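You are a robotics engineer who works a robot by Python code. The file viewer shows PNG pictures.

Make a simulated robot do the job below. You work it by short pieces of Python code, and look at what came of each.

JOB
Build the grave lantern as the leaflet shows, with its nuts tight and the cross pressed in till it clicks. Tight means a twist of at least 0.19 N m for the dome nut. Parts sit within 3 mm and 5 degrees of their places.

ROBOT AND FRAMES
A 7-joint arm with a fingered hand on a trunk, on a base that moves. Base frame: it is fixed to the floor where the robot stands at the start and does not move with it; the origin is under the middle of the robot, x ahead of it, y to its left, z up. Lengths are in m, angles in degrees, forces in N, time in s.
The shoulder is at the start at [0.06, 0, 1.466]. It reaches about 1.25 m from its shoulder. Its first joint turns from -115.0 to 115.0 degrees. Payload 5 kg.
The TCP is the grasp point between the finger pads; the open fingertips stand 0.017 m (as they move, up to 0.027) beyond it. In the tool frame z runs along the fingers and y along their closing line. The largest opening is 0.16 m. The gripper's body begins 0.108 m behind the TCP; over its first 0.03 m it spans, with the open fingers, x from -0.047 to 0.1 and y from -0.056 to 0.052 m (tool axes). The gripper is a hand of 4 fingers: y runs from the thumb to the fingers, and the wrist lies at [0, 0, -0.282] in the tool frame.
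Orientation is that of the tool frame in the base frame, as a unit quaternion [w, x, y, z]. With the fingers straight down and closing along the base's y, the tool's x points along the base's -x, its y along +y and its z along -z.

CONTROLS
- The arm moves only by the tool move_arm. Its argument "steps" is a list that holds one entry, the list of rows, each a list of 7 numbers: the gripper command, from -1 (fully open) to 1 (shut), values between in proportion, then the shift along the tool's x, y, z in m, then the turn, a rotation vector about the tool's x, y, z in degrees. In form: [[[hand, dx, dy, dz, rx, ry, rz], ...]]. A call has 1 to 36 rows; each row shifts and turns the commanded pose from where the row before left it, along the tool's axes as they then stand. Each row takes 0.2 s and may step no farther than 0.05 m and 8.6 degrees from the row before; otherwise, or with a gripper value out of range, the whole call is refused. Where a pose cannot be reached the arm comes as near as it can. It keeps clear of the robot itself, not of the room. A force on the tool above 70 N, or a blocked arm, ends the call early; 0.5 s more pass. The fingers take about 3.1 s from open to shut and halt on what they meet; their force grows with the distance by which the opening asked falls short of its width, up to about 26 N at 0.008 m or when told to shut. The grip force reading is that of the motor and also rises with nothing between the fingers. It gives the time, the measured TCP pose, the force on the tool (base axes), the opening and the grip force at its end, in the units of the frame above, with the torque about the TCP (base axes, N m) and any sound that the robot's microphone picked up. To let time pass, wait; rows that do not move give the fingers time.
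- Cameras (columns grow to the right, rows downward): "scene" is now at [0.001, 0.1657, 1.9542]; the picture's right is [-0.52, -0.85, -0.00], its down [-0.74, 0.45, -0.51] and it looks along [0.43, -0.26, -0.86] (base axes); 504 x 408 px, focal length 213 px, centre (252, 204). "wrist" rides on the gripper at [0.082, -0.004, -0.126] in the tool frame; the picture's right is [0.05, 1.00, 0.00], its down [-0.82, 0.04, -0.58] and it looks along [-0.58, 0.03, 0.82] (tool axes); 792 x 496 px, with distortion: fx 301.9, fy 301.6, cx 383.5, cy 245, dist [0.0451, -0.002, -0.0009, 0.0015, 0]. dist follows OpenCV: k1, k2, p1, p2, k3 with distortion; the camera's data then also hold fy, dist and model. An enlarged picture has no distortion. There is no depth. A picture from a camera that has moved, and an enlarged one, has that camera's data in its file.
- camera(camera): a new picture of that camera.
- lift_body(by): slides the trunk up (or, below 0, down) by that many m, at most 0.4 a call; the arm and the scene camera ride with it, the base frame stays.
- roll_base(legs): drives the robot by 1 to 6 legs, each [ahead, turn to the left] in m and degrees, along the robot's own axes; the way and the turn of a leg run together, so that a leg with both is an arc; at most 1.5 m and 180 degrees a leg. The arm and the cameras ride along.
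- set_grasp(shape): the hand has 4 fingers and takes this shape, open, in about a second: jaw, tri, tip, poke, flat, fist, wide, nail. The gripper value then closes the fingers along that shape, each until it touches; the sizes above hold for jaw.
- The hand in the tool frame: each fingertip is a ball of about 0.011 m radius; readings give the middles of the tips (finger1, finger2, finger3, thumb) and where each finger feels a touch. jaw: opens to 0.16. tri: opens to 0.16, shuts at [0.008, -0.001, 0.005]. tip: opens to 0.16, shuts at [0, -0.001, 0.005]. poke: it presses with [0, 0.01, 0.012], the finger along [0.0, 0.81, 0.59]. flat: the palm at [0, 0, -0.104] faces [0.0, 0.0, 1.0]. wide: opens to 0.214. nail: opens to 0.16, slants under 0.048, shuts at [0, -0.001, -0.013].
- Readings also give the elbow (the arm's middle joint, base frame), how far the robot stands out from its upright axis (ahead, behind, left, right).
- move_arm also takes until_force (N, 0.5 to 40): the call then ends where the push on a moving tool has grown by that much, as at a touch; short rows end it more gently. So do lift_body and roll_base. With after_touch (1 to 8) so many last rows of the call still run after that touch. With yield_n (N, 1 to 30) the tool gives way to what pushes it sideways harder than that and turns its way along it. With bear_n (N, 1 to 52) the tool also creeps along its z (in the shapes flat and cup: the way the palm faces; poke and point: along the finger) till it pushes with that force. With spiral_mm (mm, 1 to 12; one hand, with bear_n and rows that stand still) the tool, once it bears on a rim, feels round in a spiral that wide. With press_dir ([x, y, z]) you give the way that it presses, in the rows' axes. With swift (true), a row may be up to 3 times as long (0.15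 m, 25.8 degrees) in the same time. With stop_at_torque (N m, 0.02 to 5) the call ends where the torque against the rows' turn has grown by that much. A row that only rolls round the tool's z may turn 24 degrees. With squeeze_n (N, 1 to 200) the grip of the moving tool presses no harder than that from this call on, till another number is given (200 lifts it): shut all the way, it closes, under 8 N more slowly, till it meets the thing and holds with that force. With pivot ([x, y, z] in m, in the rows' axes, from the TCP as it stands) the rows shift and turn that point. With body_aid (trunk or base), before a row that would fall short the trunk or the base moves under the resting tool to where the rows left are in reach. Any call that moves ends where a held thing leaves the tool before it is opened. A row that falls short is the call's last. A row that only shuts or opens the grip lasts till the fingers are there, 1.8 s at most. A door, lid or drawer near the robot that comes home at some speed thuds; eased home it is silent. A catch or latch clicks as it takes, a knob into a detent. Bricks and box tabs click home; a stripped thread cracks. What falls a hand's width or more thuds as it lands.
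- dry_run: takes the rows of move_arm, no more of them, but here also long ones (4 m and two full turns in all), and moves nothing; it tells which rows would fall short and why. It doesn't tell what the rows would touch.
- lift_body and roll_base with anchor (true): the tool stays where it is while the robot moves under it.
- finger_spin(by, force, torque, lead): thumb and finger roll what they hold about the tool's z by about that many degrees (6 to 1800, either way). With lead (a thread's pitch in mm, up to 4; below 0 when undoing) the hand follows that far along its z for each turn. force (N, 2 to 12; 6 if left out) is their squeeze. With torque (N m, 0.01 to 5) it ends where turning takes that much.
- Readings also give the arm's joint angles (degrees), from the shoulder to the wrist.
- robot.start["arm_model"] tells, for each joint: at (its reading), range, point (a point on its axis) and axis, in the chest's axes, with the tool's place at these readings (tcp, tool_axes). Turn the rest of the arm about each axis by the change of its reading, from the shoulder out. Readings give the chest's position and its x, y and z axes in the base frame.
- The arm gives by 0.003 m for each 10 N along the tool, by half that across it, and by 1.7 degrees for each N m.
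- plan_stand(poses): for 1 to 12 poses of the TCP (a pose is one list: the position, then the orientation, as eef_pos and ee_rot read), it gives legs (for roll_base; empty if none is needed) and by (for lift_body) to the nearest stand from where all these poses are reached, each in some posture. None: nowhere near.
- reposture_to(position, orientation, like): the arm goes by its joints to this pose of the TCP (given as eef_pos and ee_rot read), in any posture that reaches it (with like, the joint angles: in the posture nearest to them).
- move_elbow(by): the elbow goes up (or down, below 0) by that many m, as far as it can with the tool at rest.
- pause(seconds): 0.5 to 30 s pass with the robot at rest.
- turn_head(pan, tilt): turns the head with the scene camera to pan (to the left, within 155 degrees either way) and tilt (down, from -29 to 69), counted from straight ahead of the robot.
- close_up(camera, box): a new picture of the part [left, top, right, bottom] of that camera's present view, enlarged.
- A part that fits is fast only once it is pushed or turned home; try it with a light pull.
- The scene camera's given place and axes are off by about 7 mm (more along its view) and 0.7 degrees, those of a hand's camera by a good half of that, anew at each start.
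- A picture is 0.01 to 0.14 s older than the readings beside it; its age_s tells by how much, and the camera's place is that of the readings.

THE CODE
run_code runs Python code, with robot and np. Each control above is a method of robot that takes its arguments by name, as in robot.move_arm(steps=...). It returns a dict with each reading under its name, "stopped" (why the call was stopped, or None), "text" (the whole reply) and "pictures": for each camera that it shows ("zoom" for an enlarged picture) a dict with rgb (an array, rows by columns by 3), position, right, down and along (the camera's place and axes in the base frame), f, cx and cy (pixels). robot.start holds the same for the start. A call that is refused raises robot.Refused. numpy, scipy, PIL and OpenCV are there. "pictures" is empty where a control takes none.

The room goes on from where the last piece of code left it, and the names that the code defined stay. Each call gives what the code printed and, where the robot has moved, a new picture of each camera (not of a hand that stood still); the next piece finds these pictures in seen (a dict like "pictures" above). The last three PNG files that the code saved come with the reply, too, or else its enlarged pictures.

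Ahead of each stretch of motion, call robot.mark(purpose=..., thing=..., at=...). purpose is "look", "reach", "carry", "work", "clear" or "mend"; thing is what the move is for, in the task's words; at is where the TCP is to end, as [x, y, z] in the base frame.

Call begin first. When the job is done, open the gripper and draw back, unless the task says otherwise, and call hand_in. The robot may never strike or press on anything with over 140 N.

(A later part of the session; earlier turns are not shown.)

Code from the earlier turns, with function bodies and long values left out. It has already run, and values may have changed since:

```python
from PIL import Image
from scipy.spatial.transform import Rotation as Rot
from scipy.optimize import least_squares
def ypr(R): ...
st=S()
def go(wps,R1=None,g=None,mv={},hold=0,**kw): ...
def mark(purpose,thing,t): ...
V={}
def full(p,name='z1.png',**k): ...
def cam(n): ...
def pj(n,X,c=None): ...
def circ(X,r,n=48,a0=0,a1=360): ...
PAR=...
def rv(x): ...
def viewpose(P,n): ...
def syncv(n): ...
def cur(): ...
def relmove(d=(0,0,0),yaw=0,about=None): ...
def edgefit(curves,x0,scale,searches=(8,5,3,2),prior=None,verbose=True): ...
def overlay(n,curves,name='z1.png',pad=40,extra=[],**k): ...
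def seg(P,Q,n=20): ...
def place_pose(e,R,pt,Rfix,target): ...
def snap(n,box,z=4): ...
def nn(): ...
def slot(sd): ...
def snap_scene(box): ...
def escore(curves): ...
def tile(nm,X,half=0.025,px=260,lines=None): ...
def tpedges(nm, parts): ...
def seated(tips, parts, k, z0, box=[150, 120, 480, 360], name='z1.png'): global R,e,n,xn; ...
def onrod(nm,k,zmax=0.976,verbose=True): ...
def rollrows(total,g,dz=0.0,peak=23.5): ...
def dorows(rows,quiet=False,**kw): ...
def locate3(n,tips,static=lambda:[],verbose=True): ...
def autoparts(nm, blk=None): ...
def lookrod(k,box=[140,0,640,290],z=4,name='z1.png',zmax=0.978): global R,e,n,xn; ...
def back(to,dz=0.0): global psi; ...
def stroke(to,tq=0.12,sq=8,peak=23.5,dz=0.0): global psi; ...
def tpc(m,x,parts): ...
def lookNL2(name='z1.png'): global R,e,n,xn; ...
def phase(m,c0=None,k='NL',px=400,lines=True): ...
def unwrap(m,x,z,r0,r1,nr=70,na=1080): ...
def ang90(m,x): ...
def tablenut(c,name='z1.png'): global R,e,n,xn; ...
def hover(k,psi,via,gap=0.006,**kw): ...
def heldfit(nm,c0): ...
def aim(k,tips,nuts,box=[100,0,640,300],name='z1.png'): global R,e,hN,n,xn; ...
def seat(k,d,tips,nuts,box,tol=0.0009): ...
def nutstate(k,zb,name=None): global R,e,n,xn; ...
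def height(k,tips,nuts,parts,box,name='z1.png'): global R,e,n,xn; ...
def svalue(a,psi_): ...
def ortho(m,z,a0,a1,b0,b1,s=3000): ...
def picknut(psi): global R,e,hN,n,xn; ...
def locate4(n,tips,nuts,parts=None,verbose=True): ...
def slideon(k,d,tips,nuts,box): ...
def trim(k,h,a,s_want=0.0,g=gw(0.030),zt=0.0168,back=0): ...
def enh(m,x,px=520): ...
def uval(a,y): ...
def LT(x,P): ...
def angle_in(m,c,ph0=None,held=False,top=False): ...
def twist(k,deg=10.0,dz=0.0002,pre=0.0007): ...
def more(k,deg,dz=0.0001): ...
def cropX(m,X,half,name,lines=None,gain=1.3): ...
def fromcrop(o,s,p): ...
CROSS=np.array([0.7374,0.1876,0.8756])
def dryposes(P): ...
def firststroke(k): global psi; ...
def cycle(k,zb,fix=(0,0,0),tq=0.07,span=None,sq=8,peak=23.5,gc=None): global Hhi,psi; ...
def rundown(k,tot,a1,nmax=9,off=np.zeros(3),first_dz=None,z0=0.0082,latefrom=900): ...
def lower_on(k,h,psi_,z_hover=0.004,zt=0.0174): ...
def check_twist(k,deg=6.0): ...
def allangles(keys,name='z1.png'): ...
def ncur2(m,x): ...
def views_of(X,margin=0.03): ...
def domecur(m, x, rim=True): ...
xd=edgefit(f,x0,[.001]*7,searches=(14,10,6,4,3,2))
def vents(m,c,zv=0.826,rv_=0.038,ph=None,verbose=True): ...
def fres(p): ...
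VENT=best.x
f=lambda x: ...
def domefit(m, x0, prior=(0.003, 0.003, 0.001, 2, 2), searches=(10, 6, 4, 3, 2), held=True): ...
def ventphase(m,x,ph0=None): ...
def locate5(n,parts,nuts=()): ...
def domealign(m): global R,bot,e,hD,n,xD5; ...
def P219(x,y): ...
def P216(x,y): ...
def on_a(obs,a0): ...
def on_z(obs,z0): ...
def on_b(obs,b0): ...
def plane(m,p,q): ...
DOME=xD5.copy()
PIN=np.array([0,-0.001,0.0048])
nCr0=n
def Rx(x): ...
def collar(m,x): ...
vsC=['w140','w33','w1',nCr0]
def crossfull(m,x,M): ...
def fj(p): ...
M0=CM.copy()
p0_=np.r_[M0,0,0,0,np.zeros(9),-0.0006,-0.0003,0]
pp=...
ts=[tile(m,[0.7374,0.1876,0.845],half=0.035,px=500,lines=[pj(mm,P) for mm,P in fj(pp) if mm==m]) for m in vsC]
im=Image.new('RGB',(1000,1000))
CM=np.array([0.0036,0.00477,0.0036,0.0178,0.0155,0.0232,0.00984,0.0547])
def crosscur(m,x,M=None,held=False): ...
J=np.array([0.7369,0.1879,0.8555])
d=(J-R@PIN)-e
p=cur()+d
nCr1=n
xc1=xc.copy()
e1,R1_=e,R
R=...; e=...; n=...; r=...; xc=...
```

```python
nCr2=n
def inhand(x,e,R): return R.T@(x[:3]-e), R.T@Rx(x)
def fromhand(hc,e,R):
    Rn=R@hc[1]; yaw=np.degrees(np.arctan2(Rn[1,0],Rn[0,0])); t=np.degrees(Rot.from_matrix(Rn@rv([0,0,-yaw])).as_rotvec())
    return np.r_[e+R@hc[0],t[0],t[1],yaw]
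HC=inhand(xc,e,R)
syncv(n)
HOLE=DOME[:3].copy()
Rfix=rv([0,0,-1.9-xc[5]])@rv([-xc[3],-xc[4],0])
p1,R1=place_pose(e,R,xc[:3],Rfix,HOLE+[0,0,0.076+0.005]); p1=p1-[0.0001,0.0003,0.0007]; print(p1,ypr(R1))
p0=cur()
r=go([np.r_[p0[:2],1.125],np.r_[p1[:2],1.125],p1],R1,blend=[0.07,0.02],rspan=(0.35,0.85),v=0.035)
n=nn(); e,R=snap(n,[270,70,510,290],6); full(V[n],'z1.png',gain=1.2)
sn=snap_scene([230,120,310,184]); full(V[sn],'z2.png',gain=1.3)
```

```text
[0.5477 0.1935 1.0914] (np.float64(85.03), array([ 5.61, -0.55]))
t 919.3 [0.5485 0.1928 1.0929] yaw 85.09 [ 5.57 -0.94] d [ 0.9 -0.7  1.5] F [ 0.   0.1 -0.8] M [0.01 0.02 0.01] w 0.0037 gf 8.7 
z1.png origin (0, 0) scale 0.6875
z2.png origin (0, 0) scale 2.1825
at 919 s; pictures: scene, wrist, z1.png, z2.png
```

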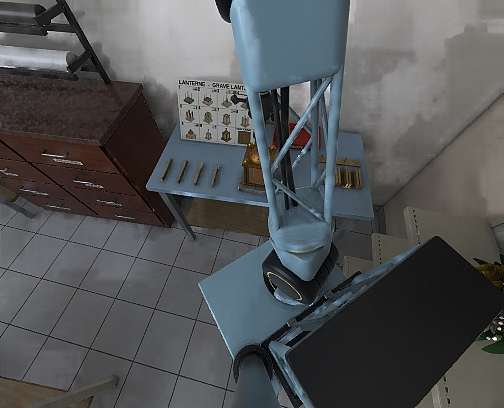

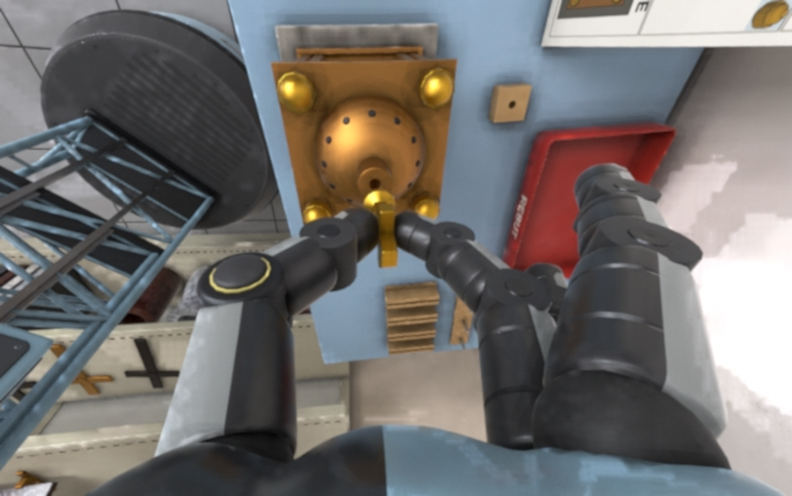

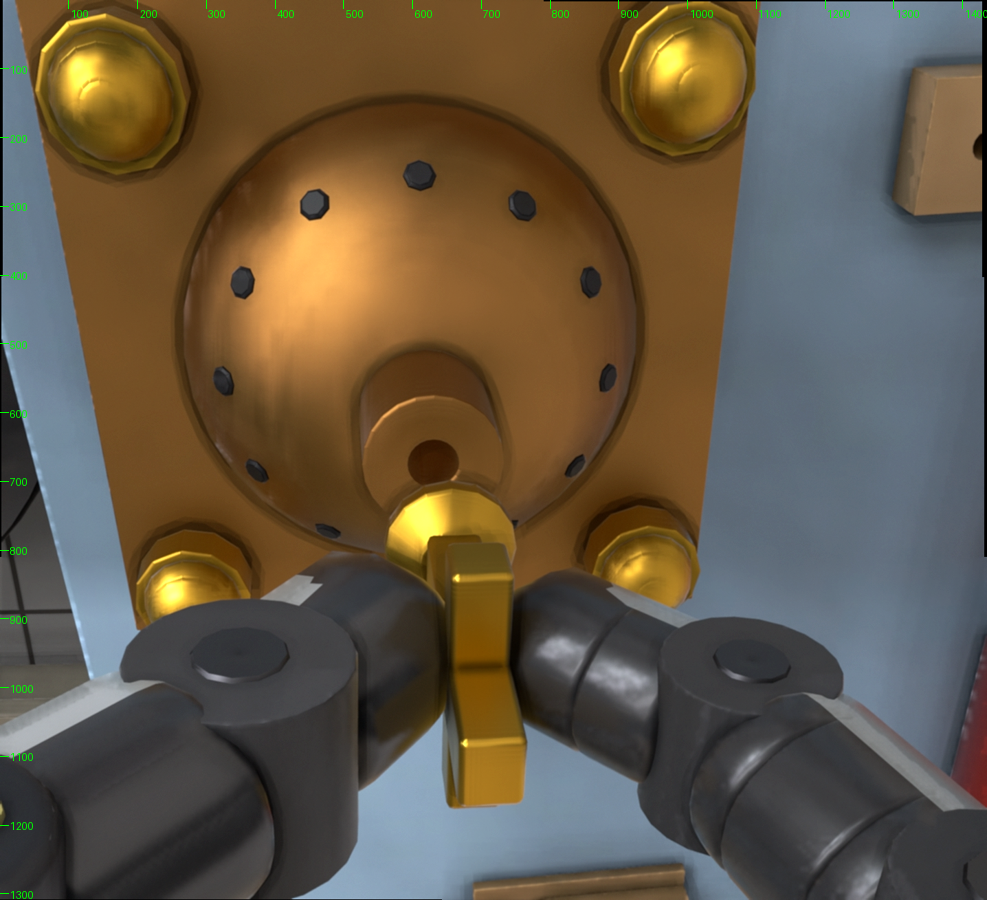

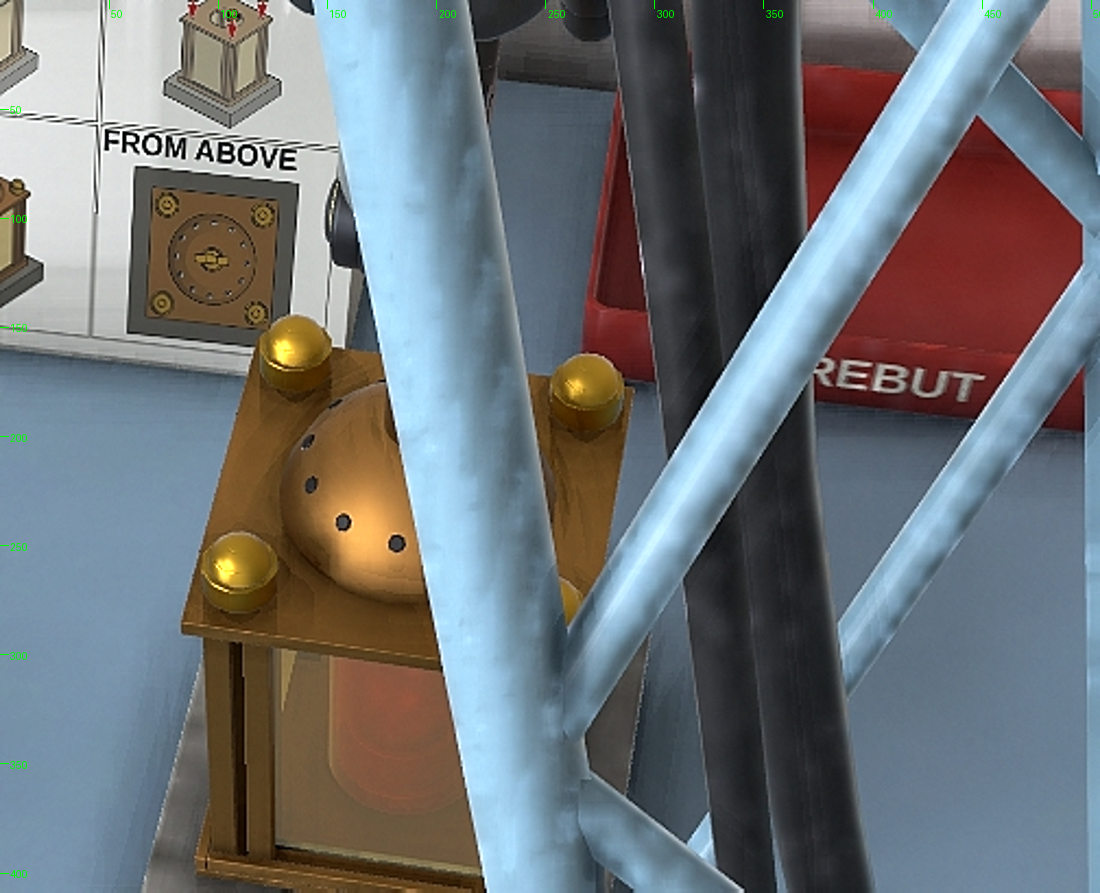

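```python
def locdome(n,parts,hole=True):
    S=tpedges(n,parts); x=np.r_[DOME[:3],0,0]
    def f(d):
        PAR['v_'+n]=np.array(d); V[n]['est']=viewpose(PAR,n)
        o,_=cam(n); az=np.degrees(np.arctan2(o[1]-x[1],o[0]-x[0]))
        return S+[(n,circ(x[:3]+[0,0,-0.0571],xd[5],50,az-65,az+65))]
    G=np.arange(-2.4,2.41,.4)
    sc=sorted([(escore(f([a,b,z,0,0,y])),a,b,z,y) for a in G for b in G for z in (-.8,.01,.8) for y in (-.2,0.01,.2)],reverse=True)[:5]
    res=[]
    for s_,a,b,z,y in sc:
        v=edgefit(f,np.r_[a,b,z,0,0,y],[1]*6,searches=(4,3,2),prior=np.r_[1.5,1.5,1.2,.05,.05,.2],verbose=False); res.append((escore(f(v)),v))
    v=max(res,key=lambda t:t[0])[1]; C=f(v); print('view',np.round(v,2)); return V[n]['_tcp'],C
def neckcur(m,x,hole=True,w=70):
    o,_=cam(m); az=np.degrees(np.arctan2(o[1]-x[1],o[0]-x[0]))
    return ([(m,circ(x[:3],0.0042,30,az-110,az+110))] if hole else [])+[(m,circ(x[:3],xd[3],30,az-w,az+w))]
PARTS2=[(0,1,0.25,0.7),(2,3,0.25,0.78)]
def crossalign(m,hole=True,name='z1.png',L=0.068):
    global n,e,R,xc,HC,xh
    n=m; (e,R),C=locdome(n,PARTS2)
    xh=edgefit(lambda x: neckcur(n,x,hole),DOME[:3],[.001]*3,searches=(6,4,3,2),prior=[.001,.001,.0002],verbose=False)
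    xc=edgefit(lambda x: crosscur(n,x,held=True),fromhand(HC,e,R),[.001]*3+[1]*3,searches=(12,6,4,3,2),prior=[.002,.002,.0003,3,3,3],verbose=False)
    HC=inhand(xc,e,R); tip=xc[:3]+Rx(xc)@[0,0,-L]
    print('tcp',e,'hole',xh,'cross',xc,'junction in hand',np.round(R.T@(xc[:3]+Rx(xc)@[0,0,-0.0195]-e)*1000,1))
    print('peg point to hole mm',np.round((xh-tip)*1000,2),'collar rim over neck',round((xc[2]-CM[7]-xh[2])*1000,1))
    overlay(n,C+neckcur(n,xh,hole)+crosscur(n,xc,held=True),name); return xh-tip
d=crossalign(n)
```

```text
view [-2.76 -1.53  0.24  0.   -1.14 -0.08]
tcp [0.5457 0.1905 1.0926] hole [0.5469 0.1919 1.0263] cross [ 0.5451  0.1895  1.108  -0.2789 -0.907  -3.08  ] junction in hand [-1.1 -0.7  4. ]
peg point to hole mm [  0.71   2.69 -13.76] collar rim over neck 27.0
z1.png origin (24, 91) scale 0.8029
at 919 s; pictures: z1.png
```

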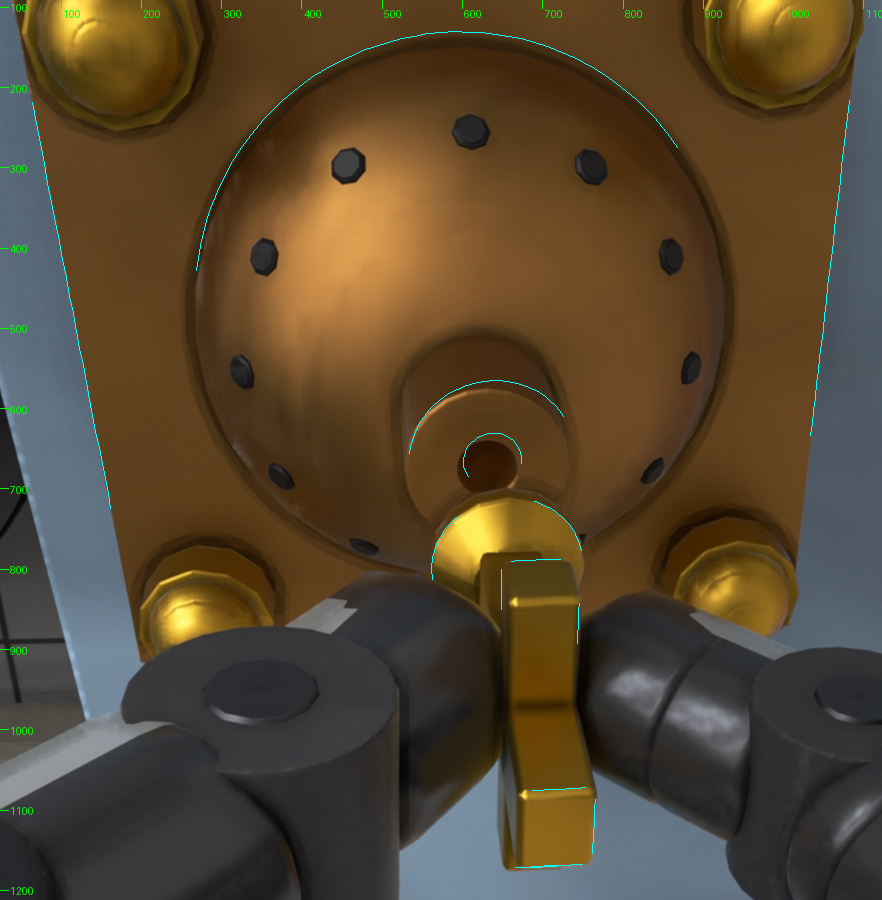

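```python
def locvents(n,parts=PARTS2,hole=True):
    PAR['v_'+n]=np.zeros(6); V[n]['est']=viewpose(PAR,n)
    ob=vents(n,DOME,zv=DOME[2]-0.038)
    VP=circ(np.r_[DOME[:2],DOME[2]+VENT[1]-xd[2]],VENT[0],13,-4.0,356.0)
    def fr(p):
        PAR['v_'+n]=p[:6]; V[n]['est']=viewpose(PAR,n)
        P=pj(n,circ(np.r_[DOME[:2],DOME[2]+VENT[1]-xd[2]],VENT[0],13,p[6],p[6]+360)); r_=[]
        for u in ob:
            d_=P-np.array(u); r_+=list(d_[np.argmin((d_**2).sum(1))]/0.7)
        return np.r_[r_,p[:6]/np.array([1.5,1.5,0.8,.1,.1,.15]),(p[6]+4)/2]
    b=least_squares(fr,np.r_[np.zeros(6)+1e-3,-4.0],loss='soft_l1',f_scale=2); fr(b.x)
    print('vents',len(ob),'view',np.round(b.x,2),'res',np.round(np.median(np.abs(b.fun[:-7]))*0.7,2))
    return V[n]['_tcp'],tpedges(n,parts)+[(n,circ(np.r_[DOME[:2],DOME[2]+VENT[1]-xd[2]],VENT[0],13,b.x[6],b.x[6]+360))]
def crossalign(m,hole=True,name='z1.png',L=0.068):
    global n,e,R,xc,HC,xh
    n=m; (e,R),C=locvents(n)
    xh=edgefit(lambda x: neckcur(n,x,hole),DOME[:3],[.001]*3,searches=(4,3,2),prior=[.001,.001,.0001],verbose=False)
    xc=edgefit(lambda x: crosscur(n,x,held=True),fromhand(HC,e,R),[.001]*3+[1]*3,searches=(12,6,4,3,2),prior=[.002,.002,.0003,3,3,3],verbose=False)
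    HC=inhand(xc,e,R); tip=xc[:3]+Rx(xc)@[0,0,-L]
    print('tcp',e,'hole',xh,'cross',xc,'junction in hand',np.round(R.T@(xc[:3]+Rx(xc)@[0,0,-0.0195]-e)*1000,1))
    print('peg point to hole mm',np.round((xh-tip)*1000,2),'collar rim over neck',round((xc[2]-CM[7]-xh[2])*1000,1))
    overlay(n,C+neckcur(n,xh,hole)+crosscur(n,xc,held=True),name); return xh-tip
d=crossalign(n)
```

```text
vents 11 view [-0.14  0.63  1.31  0.03 -0.01 -0.   -3.9 ] res 0.34
tcp [0.5483 0.1927 1.0937] hole [0.5473 0.1926 1.0263] cross [ 0.548   0.1917  1.1092 -0.2521  0.2334 -2.9903] junction in hand [-1.1 -0.7  4. ]
peg point to hole mm [ -0.46   1.16 -14.88] collar rim over neck 28.2
z1.png origin (31, 193) scale 0.8832
at 919 s; pictures: z1.png
```

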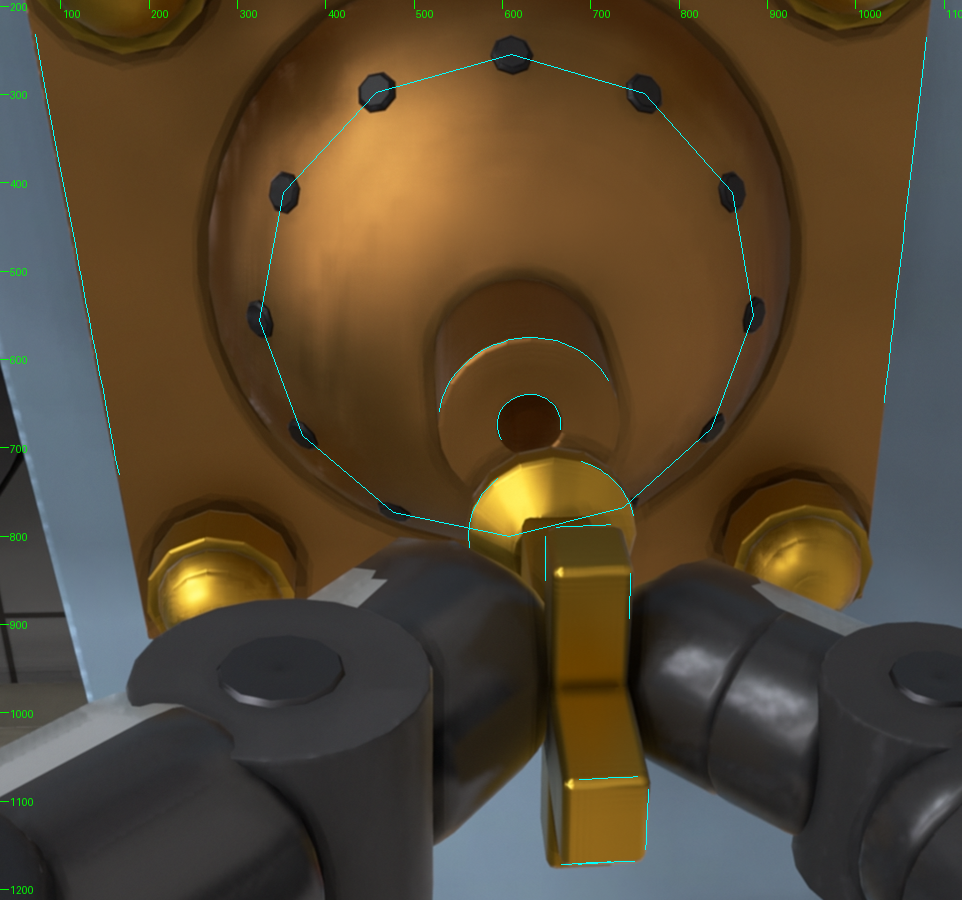

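```python
nCr3=n
def tcptile(m,px=540,half=0.021):
    e_,R_=V[m]['_tcp']; return tile(m,e_+R_@[0.0,-0.001,0.004],half=half,px=px)
ims=[tcptile(m,px=900).crop((270,0,630,900)) for m in (nCr1,nCr2,nCr3)]
im=Image.new('RGB',(1080,900))
for i,t in enumerate(ims): im.paste(t,(360*i,0))
Image.fromarray(np.clip(np.asarray(im)*1.5,0,255).astype(np.uint8)).save('z1.png')
```

```text
at 919 s; pictures: z1.png
```

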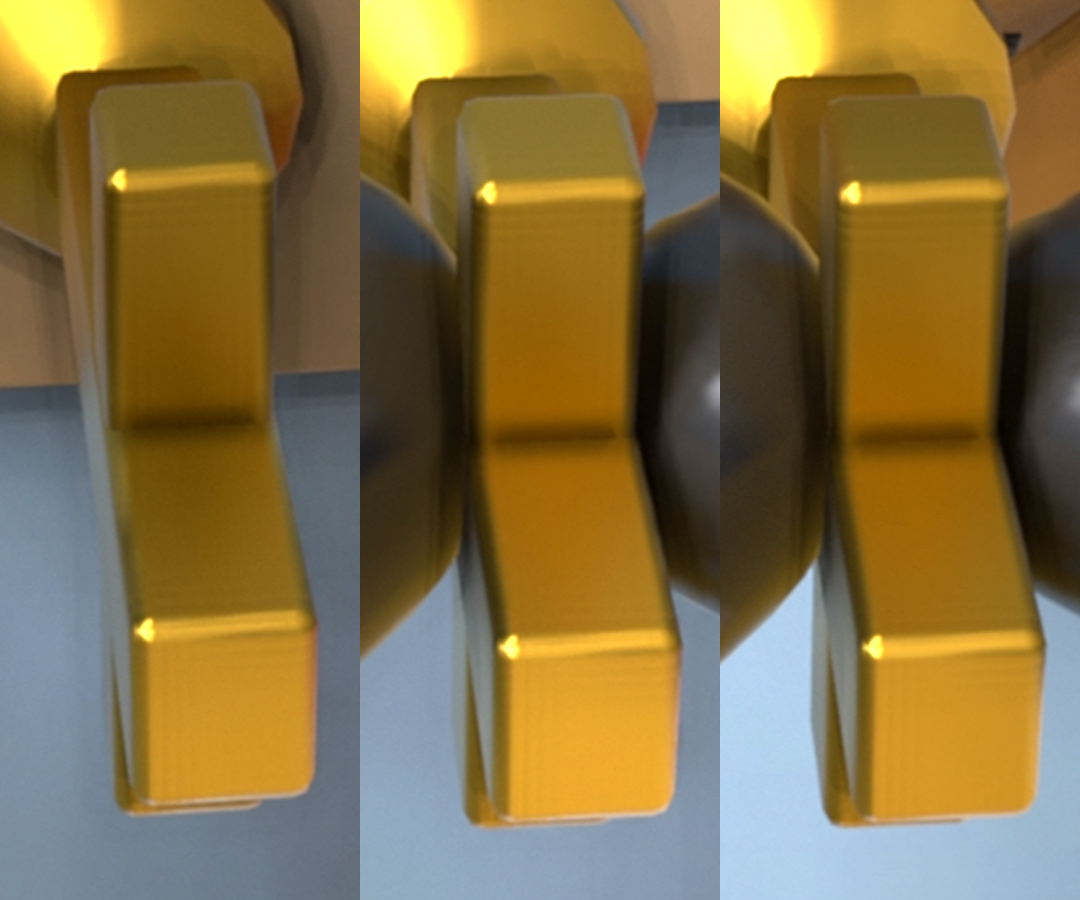

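```python
p,R1=relmove([0.7*d[0],0.7*d[1],-0.005],yaw=2.0)
r=go([p],R1,v=0.002,nmin=3,ease=False)
m=nn(); snap(m,[300,90,470,290],6); d=crossalign(m)
```

```text
t 920.3 [0.5477 0.1919 1.0873] yaw 86.99 [ 5.58 -0.59] d [ 0.3 -2.3  0.9] F [-0.   0.8 -0.2] M [ 0.01 -0.   -0.01] w 0.0037 gf 9.3 
vents 11 view [ 0.    1.33  1.54  0.05  0.03 -0.   -3.83] res 0.29
tcp [0.5485 0.1941 1.0893] hole [0.5473 0.1925 1.0263] cross [ 0.5481  0.1931  1.1049 -0.2125  0.2183 -0.4864] junction in hand [-1.1 -0.7  3.9]
peg point to hole mm [ -0.61  -0.39 -10.58] collar rim over neck 23.9
z1.png origin (0, 78) scale 0.8832
at 920 s; pictures: scene, wrist, z1.png
```

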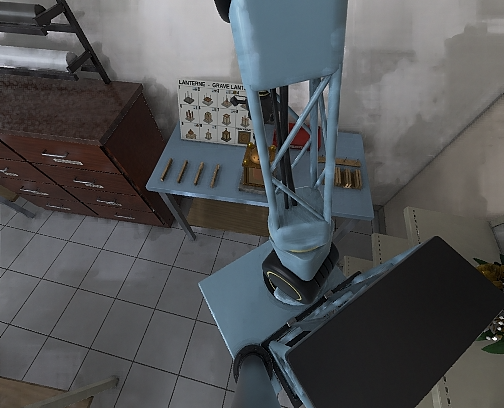

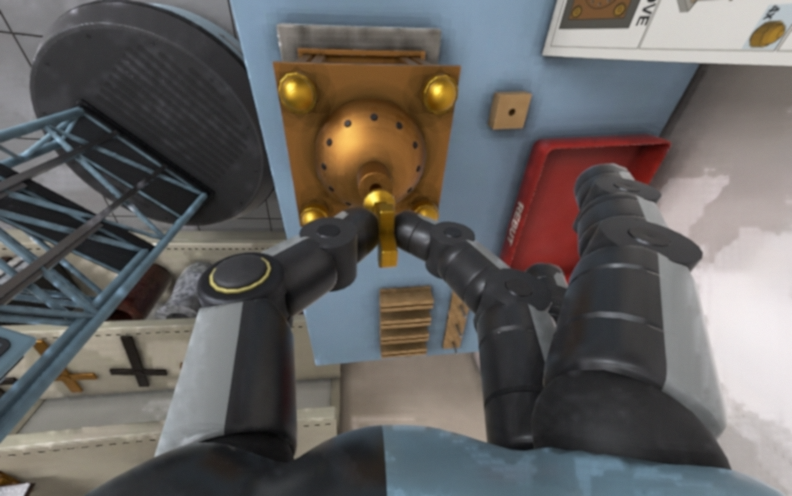

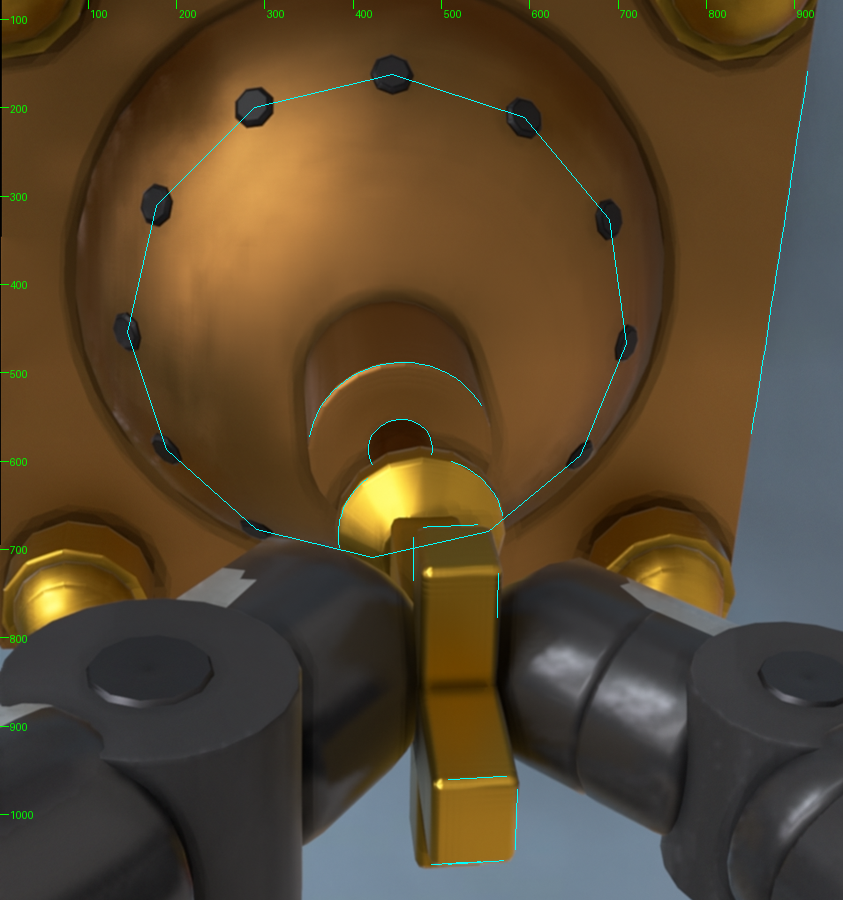

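```python
p=cur()+[-0.0004,-0.0002,-0.002]
r=go([p,p+[0,0,-0.006]],v=0.0016,ease=False,blend=0.0005,mv=dict(until_force=2))
m=nn(); snap(m,[300,90,470,290],6); d=crossalign(m,hole=False)
```

```text
t 921.9 [0.5473 0.1943 1.0787] yaw 86.84 [ 5.58 -0.6 ] d [0.3 0.2 0.3] F [-0.3 -0.3  0.3] M [-0.03  0.01  0.01] w 0.0034 gf 8.7 
vents 9 view [-0.54  0.61  1.74 -0.01  0.05 -0.   -3.98] res 0.19
tcp [0.5483 0.1949 1.0808] hole [0.5472 0.1925 1.0263] cross [ 0.5473  0.1952  1.0975 -1.3619  0.6023 -1.904 ] junction in hand [-0.3 -1.4  2.7]
peg point to hole mm [ 0.61 -1.06 -3.22] collar rim over neck 16.5
z1.png origin (0, 103) scale 0.9027
at 922 s; pictures: scene, wrist, z1.png
```

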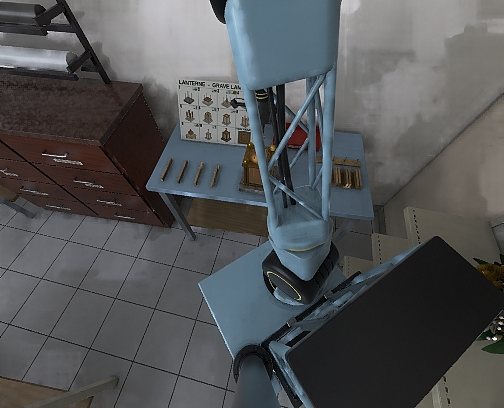

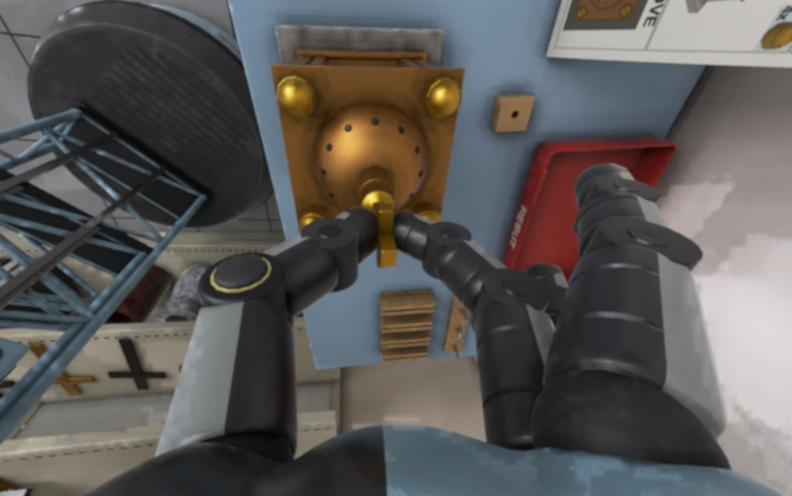

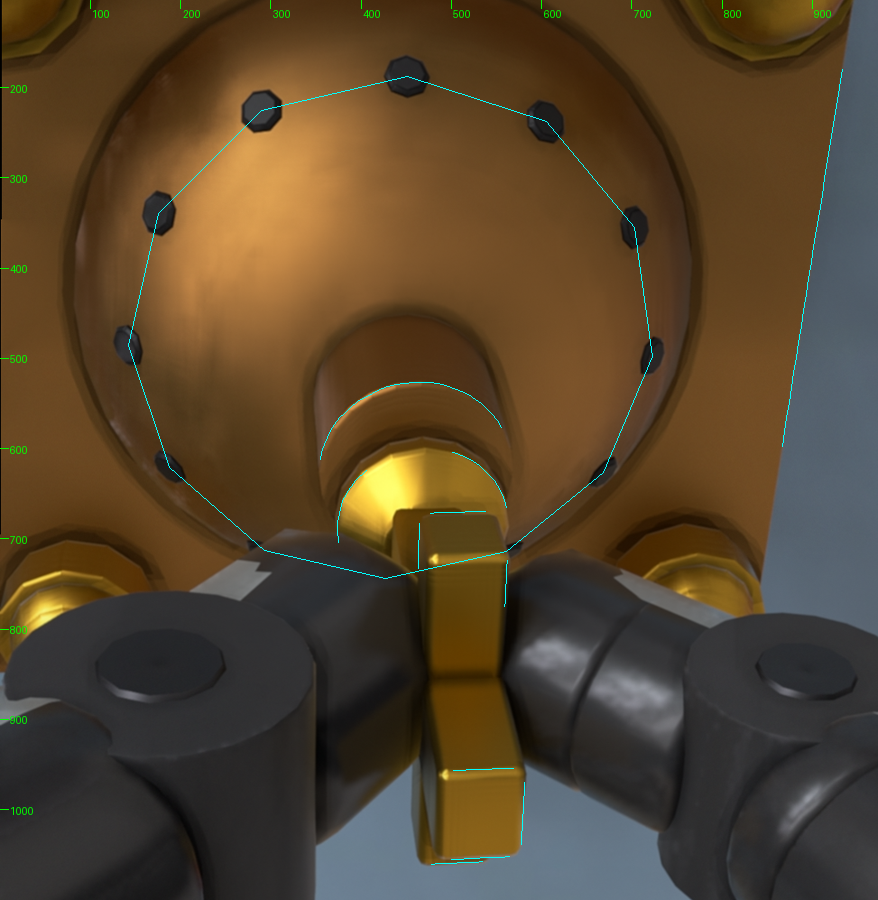

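```python
p=cur()+[-0.0001,-0.0010,-0.001]
r=go([p,p+[0,0,-0.004]],v=0.0013,ease=False,blend=0.0004,mv=dict(until_force=3))
print(r['fingertips'],r.get('touch'))
m=nn(); snap(m,[300,90,470,290],6); d=crossalign(m,hole=False)
```

```text
t 923.6 [0.5477 0.1935 1.0729] yaw 86.84 [ 5.58 -0.6 ] d [ 0.8  0.4 -0.5] F [-0.5 -0.5 -0.8] M [-0.02 -0.01  0.  ] w 0.0022 gf 9.5 
[[0.0299, 0.1001, 0.0024], [0.0009, 0.009, 0.006], [-0.0287, 0.0948, 0.0054], [-0.0001, -0.013, 0.003]] [None, [0.0005, 0.003, 0.0054], None, [0.0003, -0.0052, 0.0042]]
vents 10 view [-0.1  -0.07  2.28 -0.04  0.03 -0.   -3.88] res 0.34
tcp [0.5482 0.1943 1.0756] hole [0.5473 0.1925 1.0263] cross [ 0.5473  0.1945  1.0922 -1.2749  0.6944 -1.9773] junction in hand [-0.2 -1.4  2.7]
peg point to hole mm [ 0.77 -0.51  2.03] collar rim over neck 11.2
z1.png origin (0, 105) scale 0.9054
at 924 s; pictures: scene, wrist, z1.png
```

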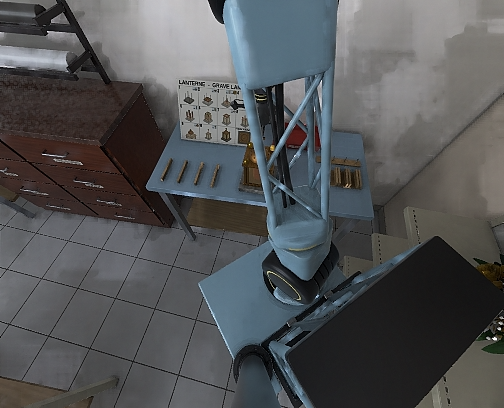

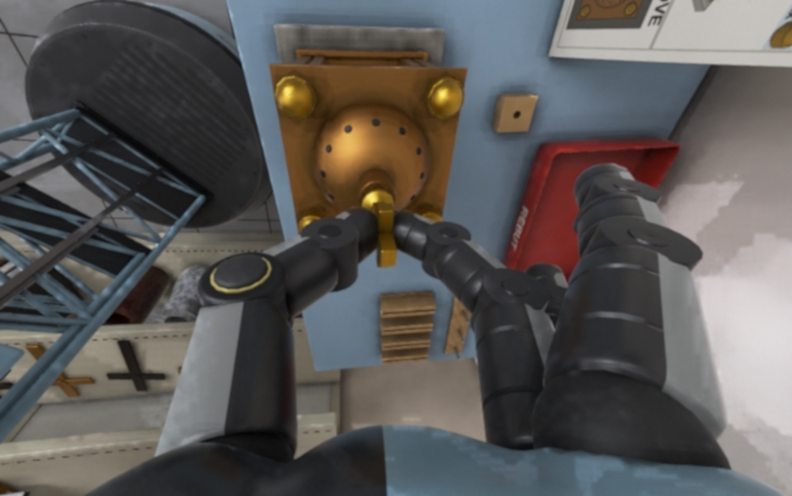

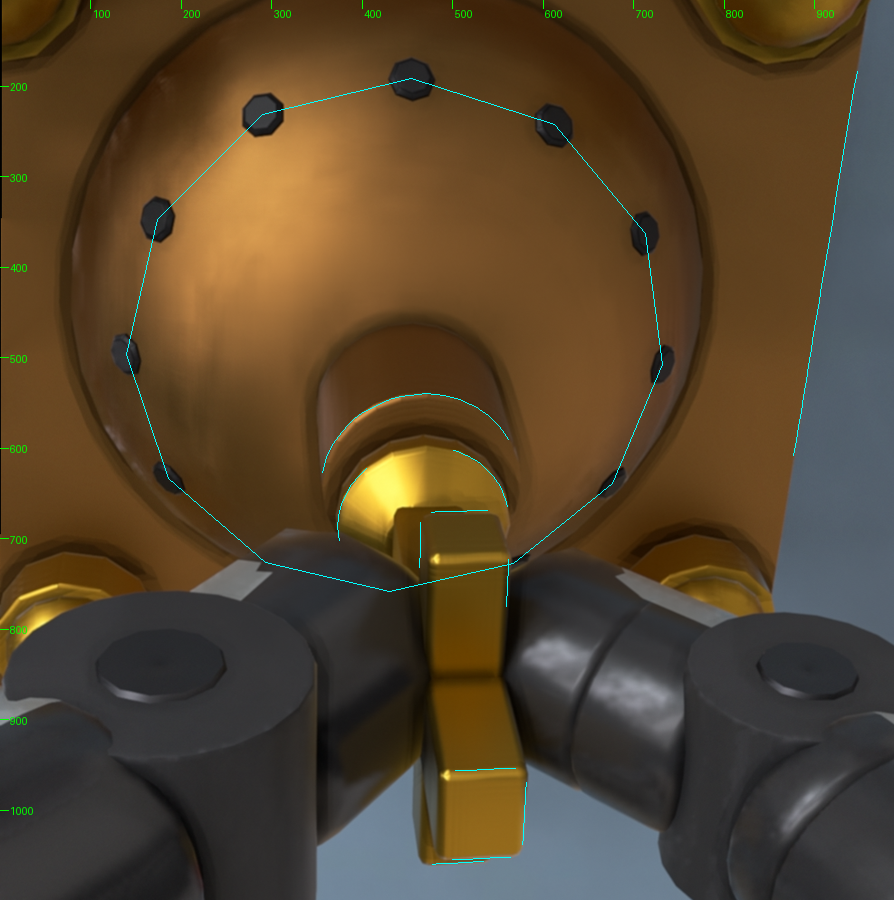

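```python
p=cur()+[0.0003,-0.0004,-0.001]
r=go([p,p+[0,0,-0.011]],v=0.0015,ease=False,blend=0.0004,mv=dict(until_force=3))
print(r['fingertips'],r.get('touch'))
m=nn(); snap(m,[300,90,470,290],6); d=crossalign(m,hole=False)
```

```text
t 925.6 [0.5472 0.1932 1.0679] yaw 86.84 [ 5.58 -0.6 ] d [-0.   0.5  6.5] F [-0.8 -0.9 -0.7] M [ 0.02 -0.05 -0.01] w 0.0024 gf 9.0 STOP stopped in row 8: the force on the tool changed by as much as was aske
   extra {'heard': 'snap'}
[[0.0299, 0.1001, 0.0024], [0.0009, 0.009, 0.006], [-0.0287, 0.0948, 0.0054], [-0.0001, -0.013, 0.003]] [None, [-0.0004, 0.0028, 0.0051], None, [-0.0001, -0.0056, 0.0036]]
vents 9 view [ 0.22  0.07  1.67 -0.02  0.04  0.   -4.05] res 0.24
tcp [0.5485 0.1937 1.069 ] hole [0.5473 0.1925 1.0263] cross [ 0.5475  0.1927  1.0847 -0.1004  0.2287 -1.6931] junction in hand [-1.  -1.3  3.7]
peg point to hole mm [ 0.02 -0.15  9.59] collar rim over neck 3.7
z1.png origin (0, 115) scale 0.9156
at 926 s; pictures: scene, wrist, z1.png
```

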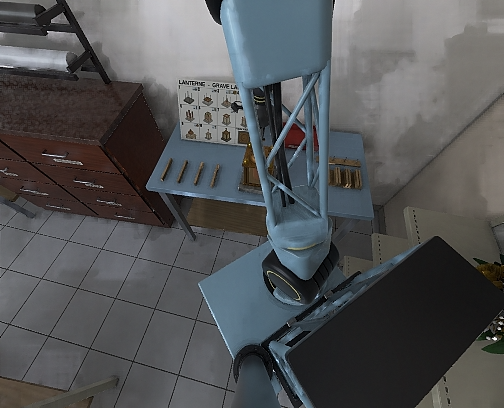

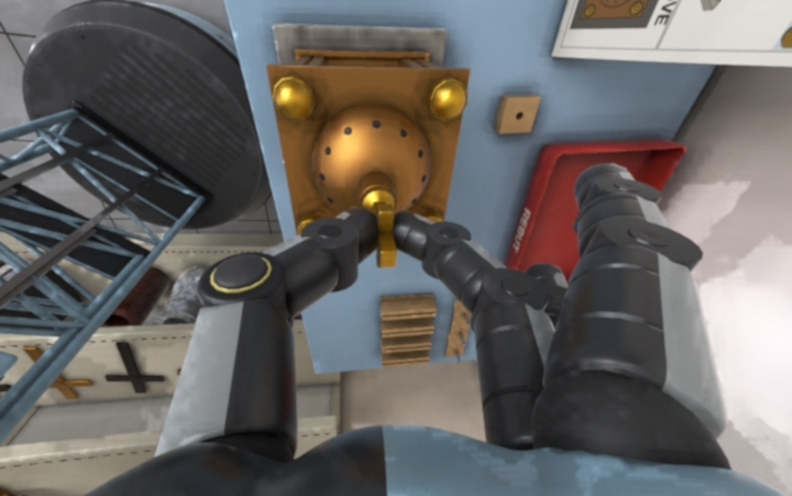

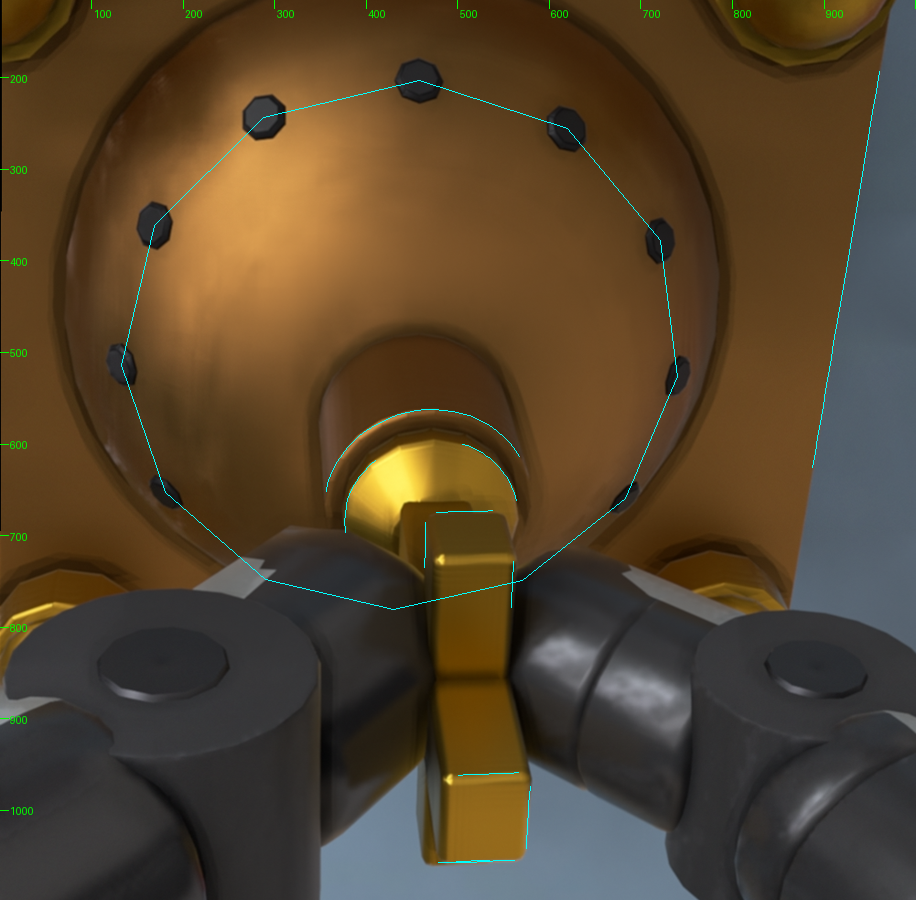

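```python
print(st.last['text'][-400:])
mark('work','cross',cur()+[0,0,-0.002])
r=go([cur()+[0,0,-0.0045]],v=0.0009,ease=False,mv=dict(until_force=8))
print(r['fingertips'],r.get('touch'))
m=nn(); snap(m,[300,90,470,290],6); d=crossalign(m,hole=False)
```

```text
up): [-0.522, 0.468]
robot x, y, heading: [0.0047, 0.0016, -0.1]
stands out: [0.653, 0.31, 0.35, 0.35]
chest position: [0.0019, -0.0001, 1.1674]
chest axes: [[1.0, 0.0, 0.0], [0.0, 1.0, 0.0], [0.0, 0.0, 1.0]]
head pan, tilt: [-31.4, 59.4]
heard: snap
stopped in row 8: the force on the tool changed by as much as was asked; the commanded pose now lies on the row's line, as far along as the tool got
t 927.4 [0.5471 0.1933 1.0674] yaw 86.84 [ 5.58 -0.6 ] d [-0.1  0.1  4. ] F [-0.8  0.3  1.9] M [ 0.02 -0.01 -0.01] w 0.0027 gf 9.2 STOP stopped in row 6: the force on the tool changed by as much as was aske
[[0.0299, 0.1001, 0.0024], [0.0009, 0.009, 0.006], [-0.0287, 0.0948, 0.0054], [-0.0001, -0.013, 0.003]] [None, [-0.0007, 0.0029, 0.005], None, [0.0004, -0.0056, 0.0041]]
vents 10 view [ 0.11 -0.05  1.56  0.06  0.05  0.   -4.04] res 0.37
tcp [0.5484 0.1935 1.0683] hole [0.5473 0.1925 1.0263] cross [ 0.5475  0.1927  1.0847 -0.0834  0.2371 -1.8331] junction in hand [-0.9 -1.2  3.1]
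peg point to hole mm [ 0.02 -0.14  9.61] collar rim over neck 3.7
z1.png origin (0, 116) scale 0.9137
at 927 s; pictures: scene, wrist, z1.png
```

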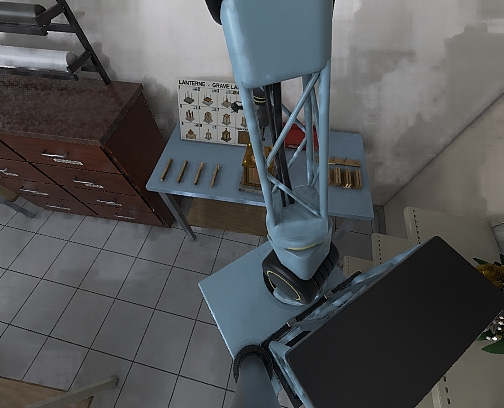

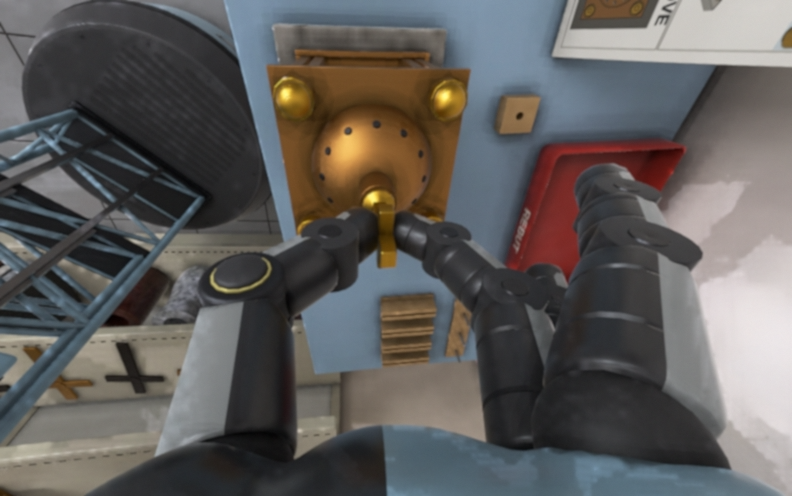

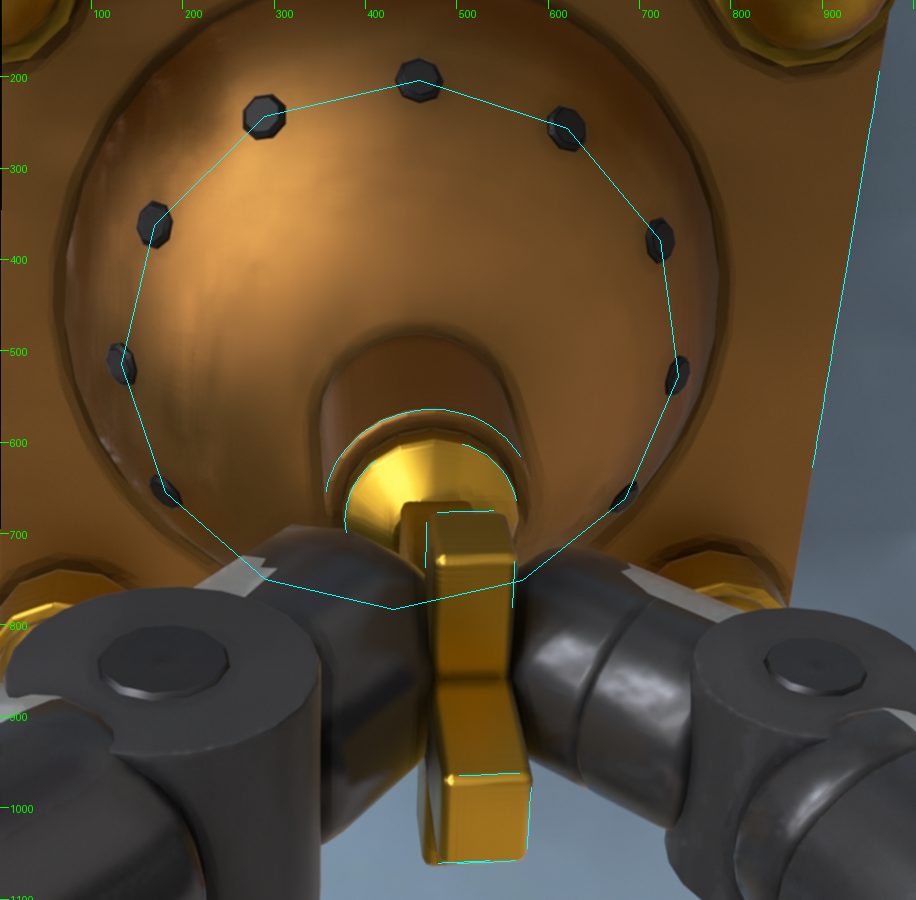

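```python
mark('work','cross',cur()+[0,0,0.002])
r=go([cur()+[0,0,0.0016]],v=0.0005,ease=False,hold=3)
print(r.get('mean force'),r.get('heard'))
m=nn(); snap(m,[260,40,500,290],5); d=crossalign(m,hole=False)
(e2,R2),C=locate5(m,[(3,0,0.03,0.97),(0,1,0.3,0.7),(2,3,0.3,0.75)]); print('tcp from plate',e2,'from dome',e)
```

```text
t 928.9 [0.5468 0.1934 1.0681] yaw 86.84 [ 5.58 -0.6 ] d [-0.3  0.1 -0.9] F [-0.6 -0.7 -1.1] M [ 0.01 -0.02 -0.02] w 0.0023 gf 9.1 
[-0.29, 0.04, -1.63] None
vents 9 view [ 0.47 -0.22  1.46 -0.02  0.03  0.   -4.15] res 0.21
tcp [0.5484 0.1936 1.0692] hole [0.5473 0.1925 1.0263] cross [ 0.5476  0.1928  1.0847 -0.0894  0.265  -2.3204] junction in hand [-0.9 -1.3  3.8]
peg point to hole mm [ 0.04 -0.14  9.58] collar rim over neck 3.7
z1.png origin (44, 329) scale 1.083
view [ 0.3  -0.41  0.45 -0.   -0.   -0.1 ]
tcp from plate [0.5483 0.1934 1.0681] from dome [0.5484 0.1936 1.0692]
at 929 s; pictures: scene, wrist, z1.png
```

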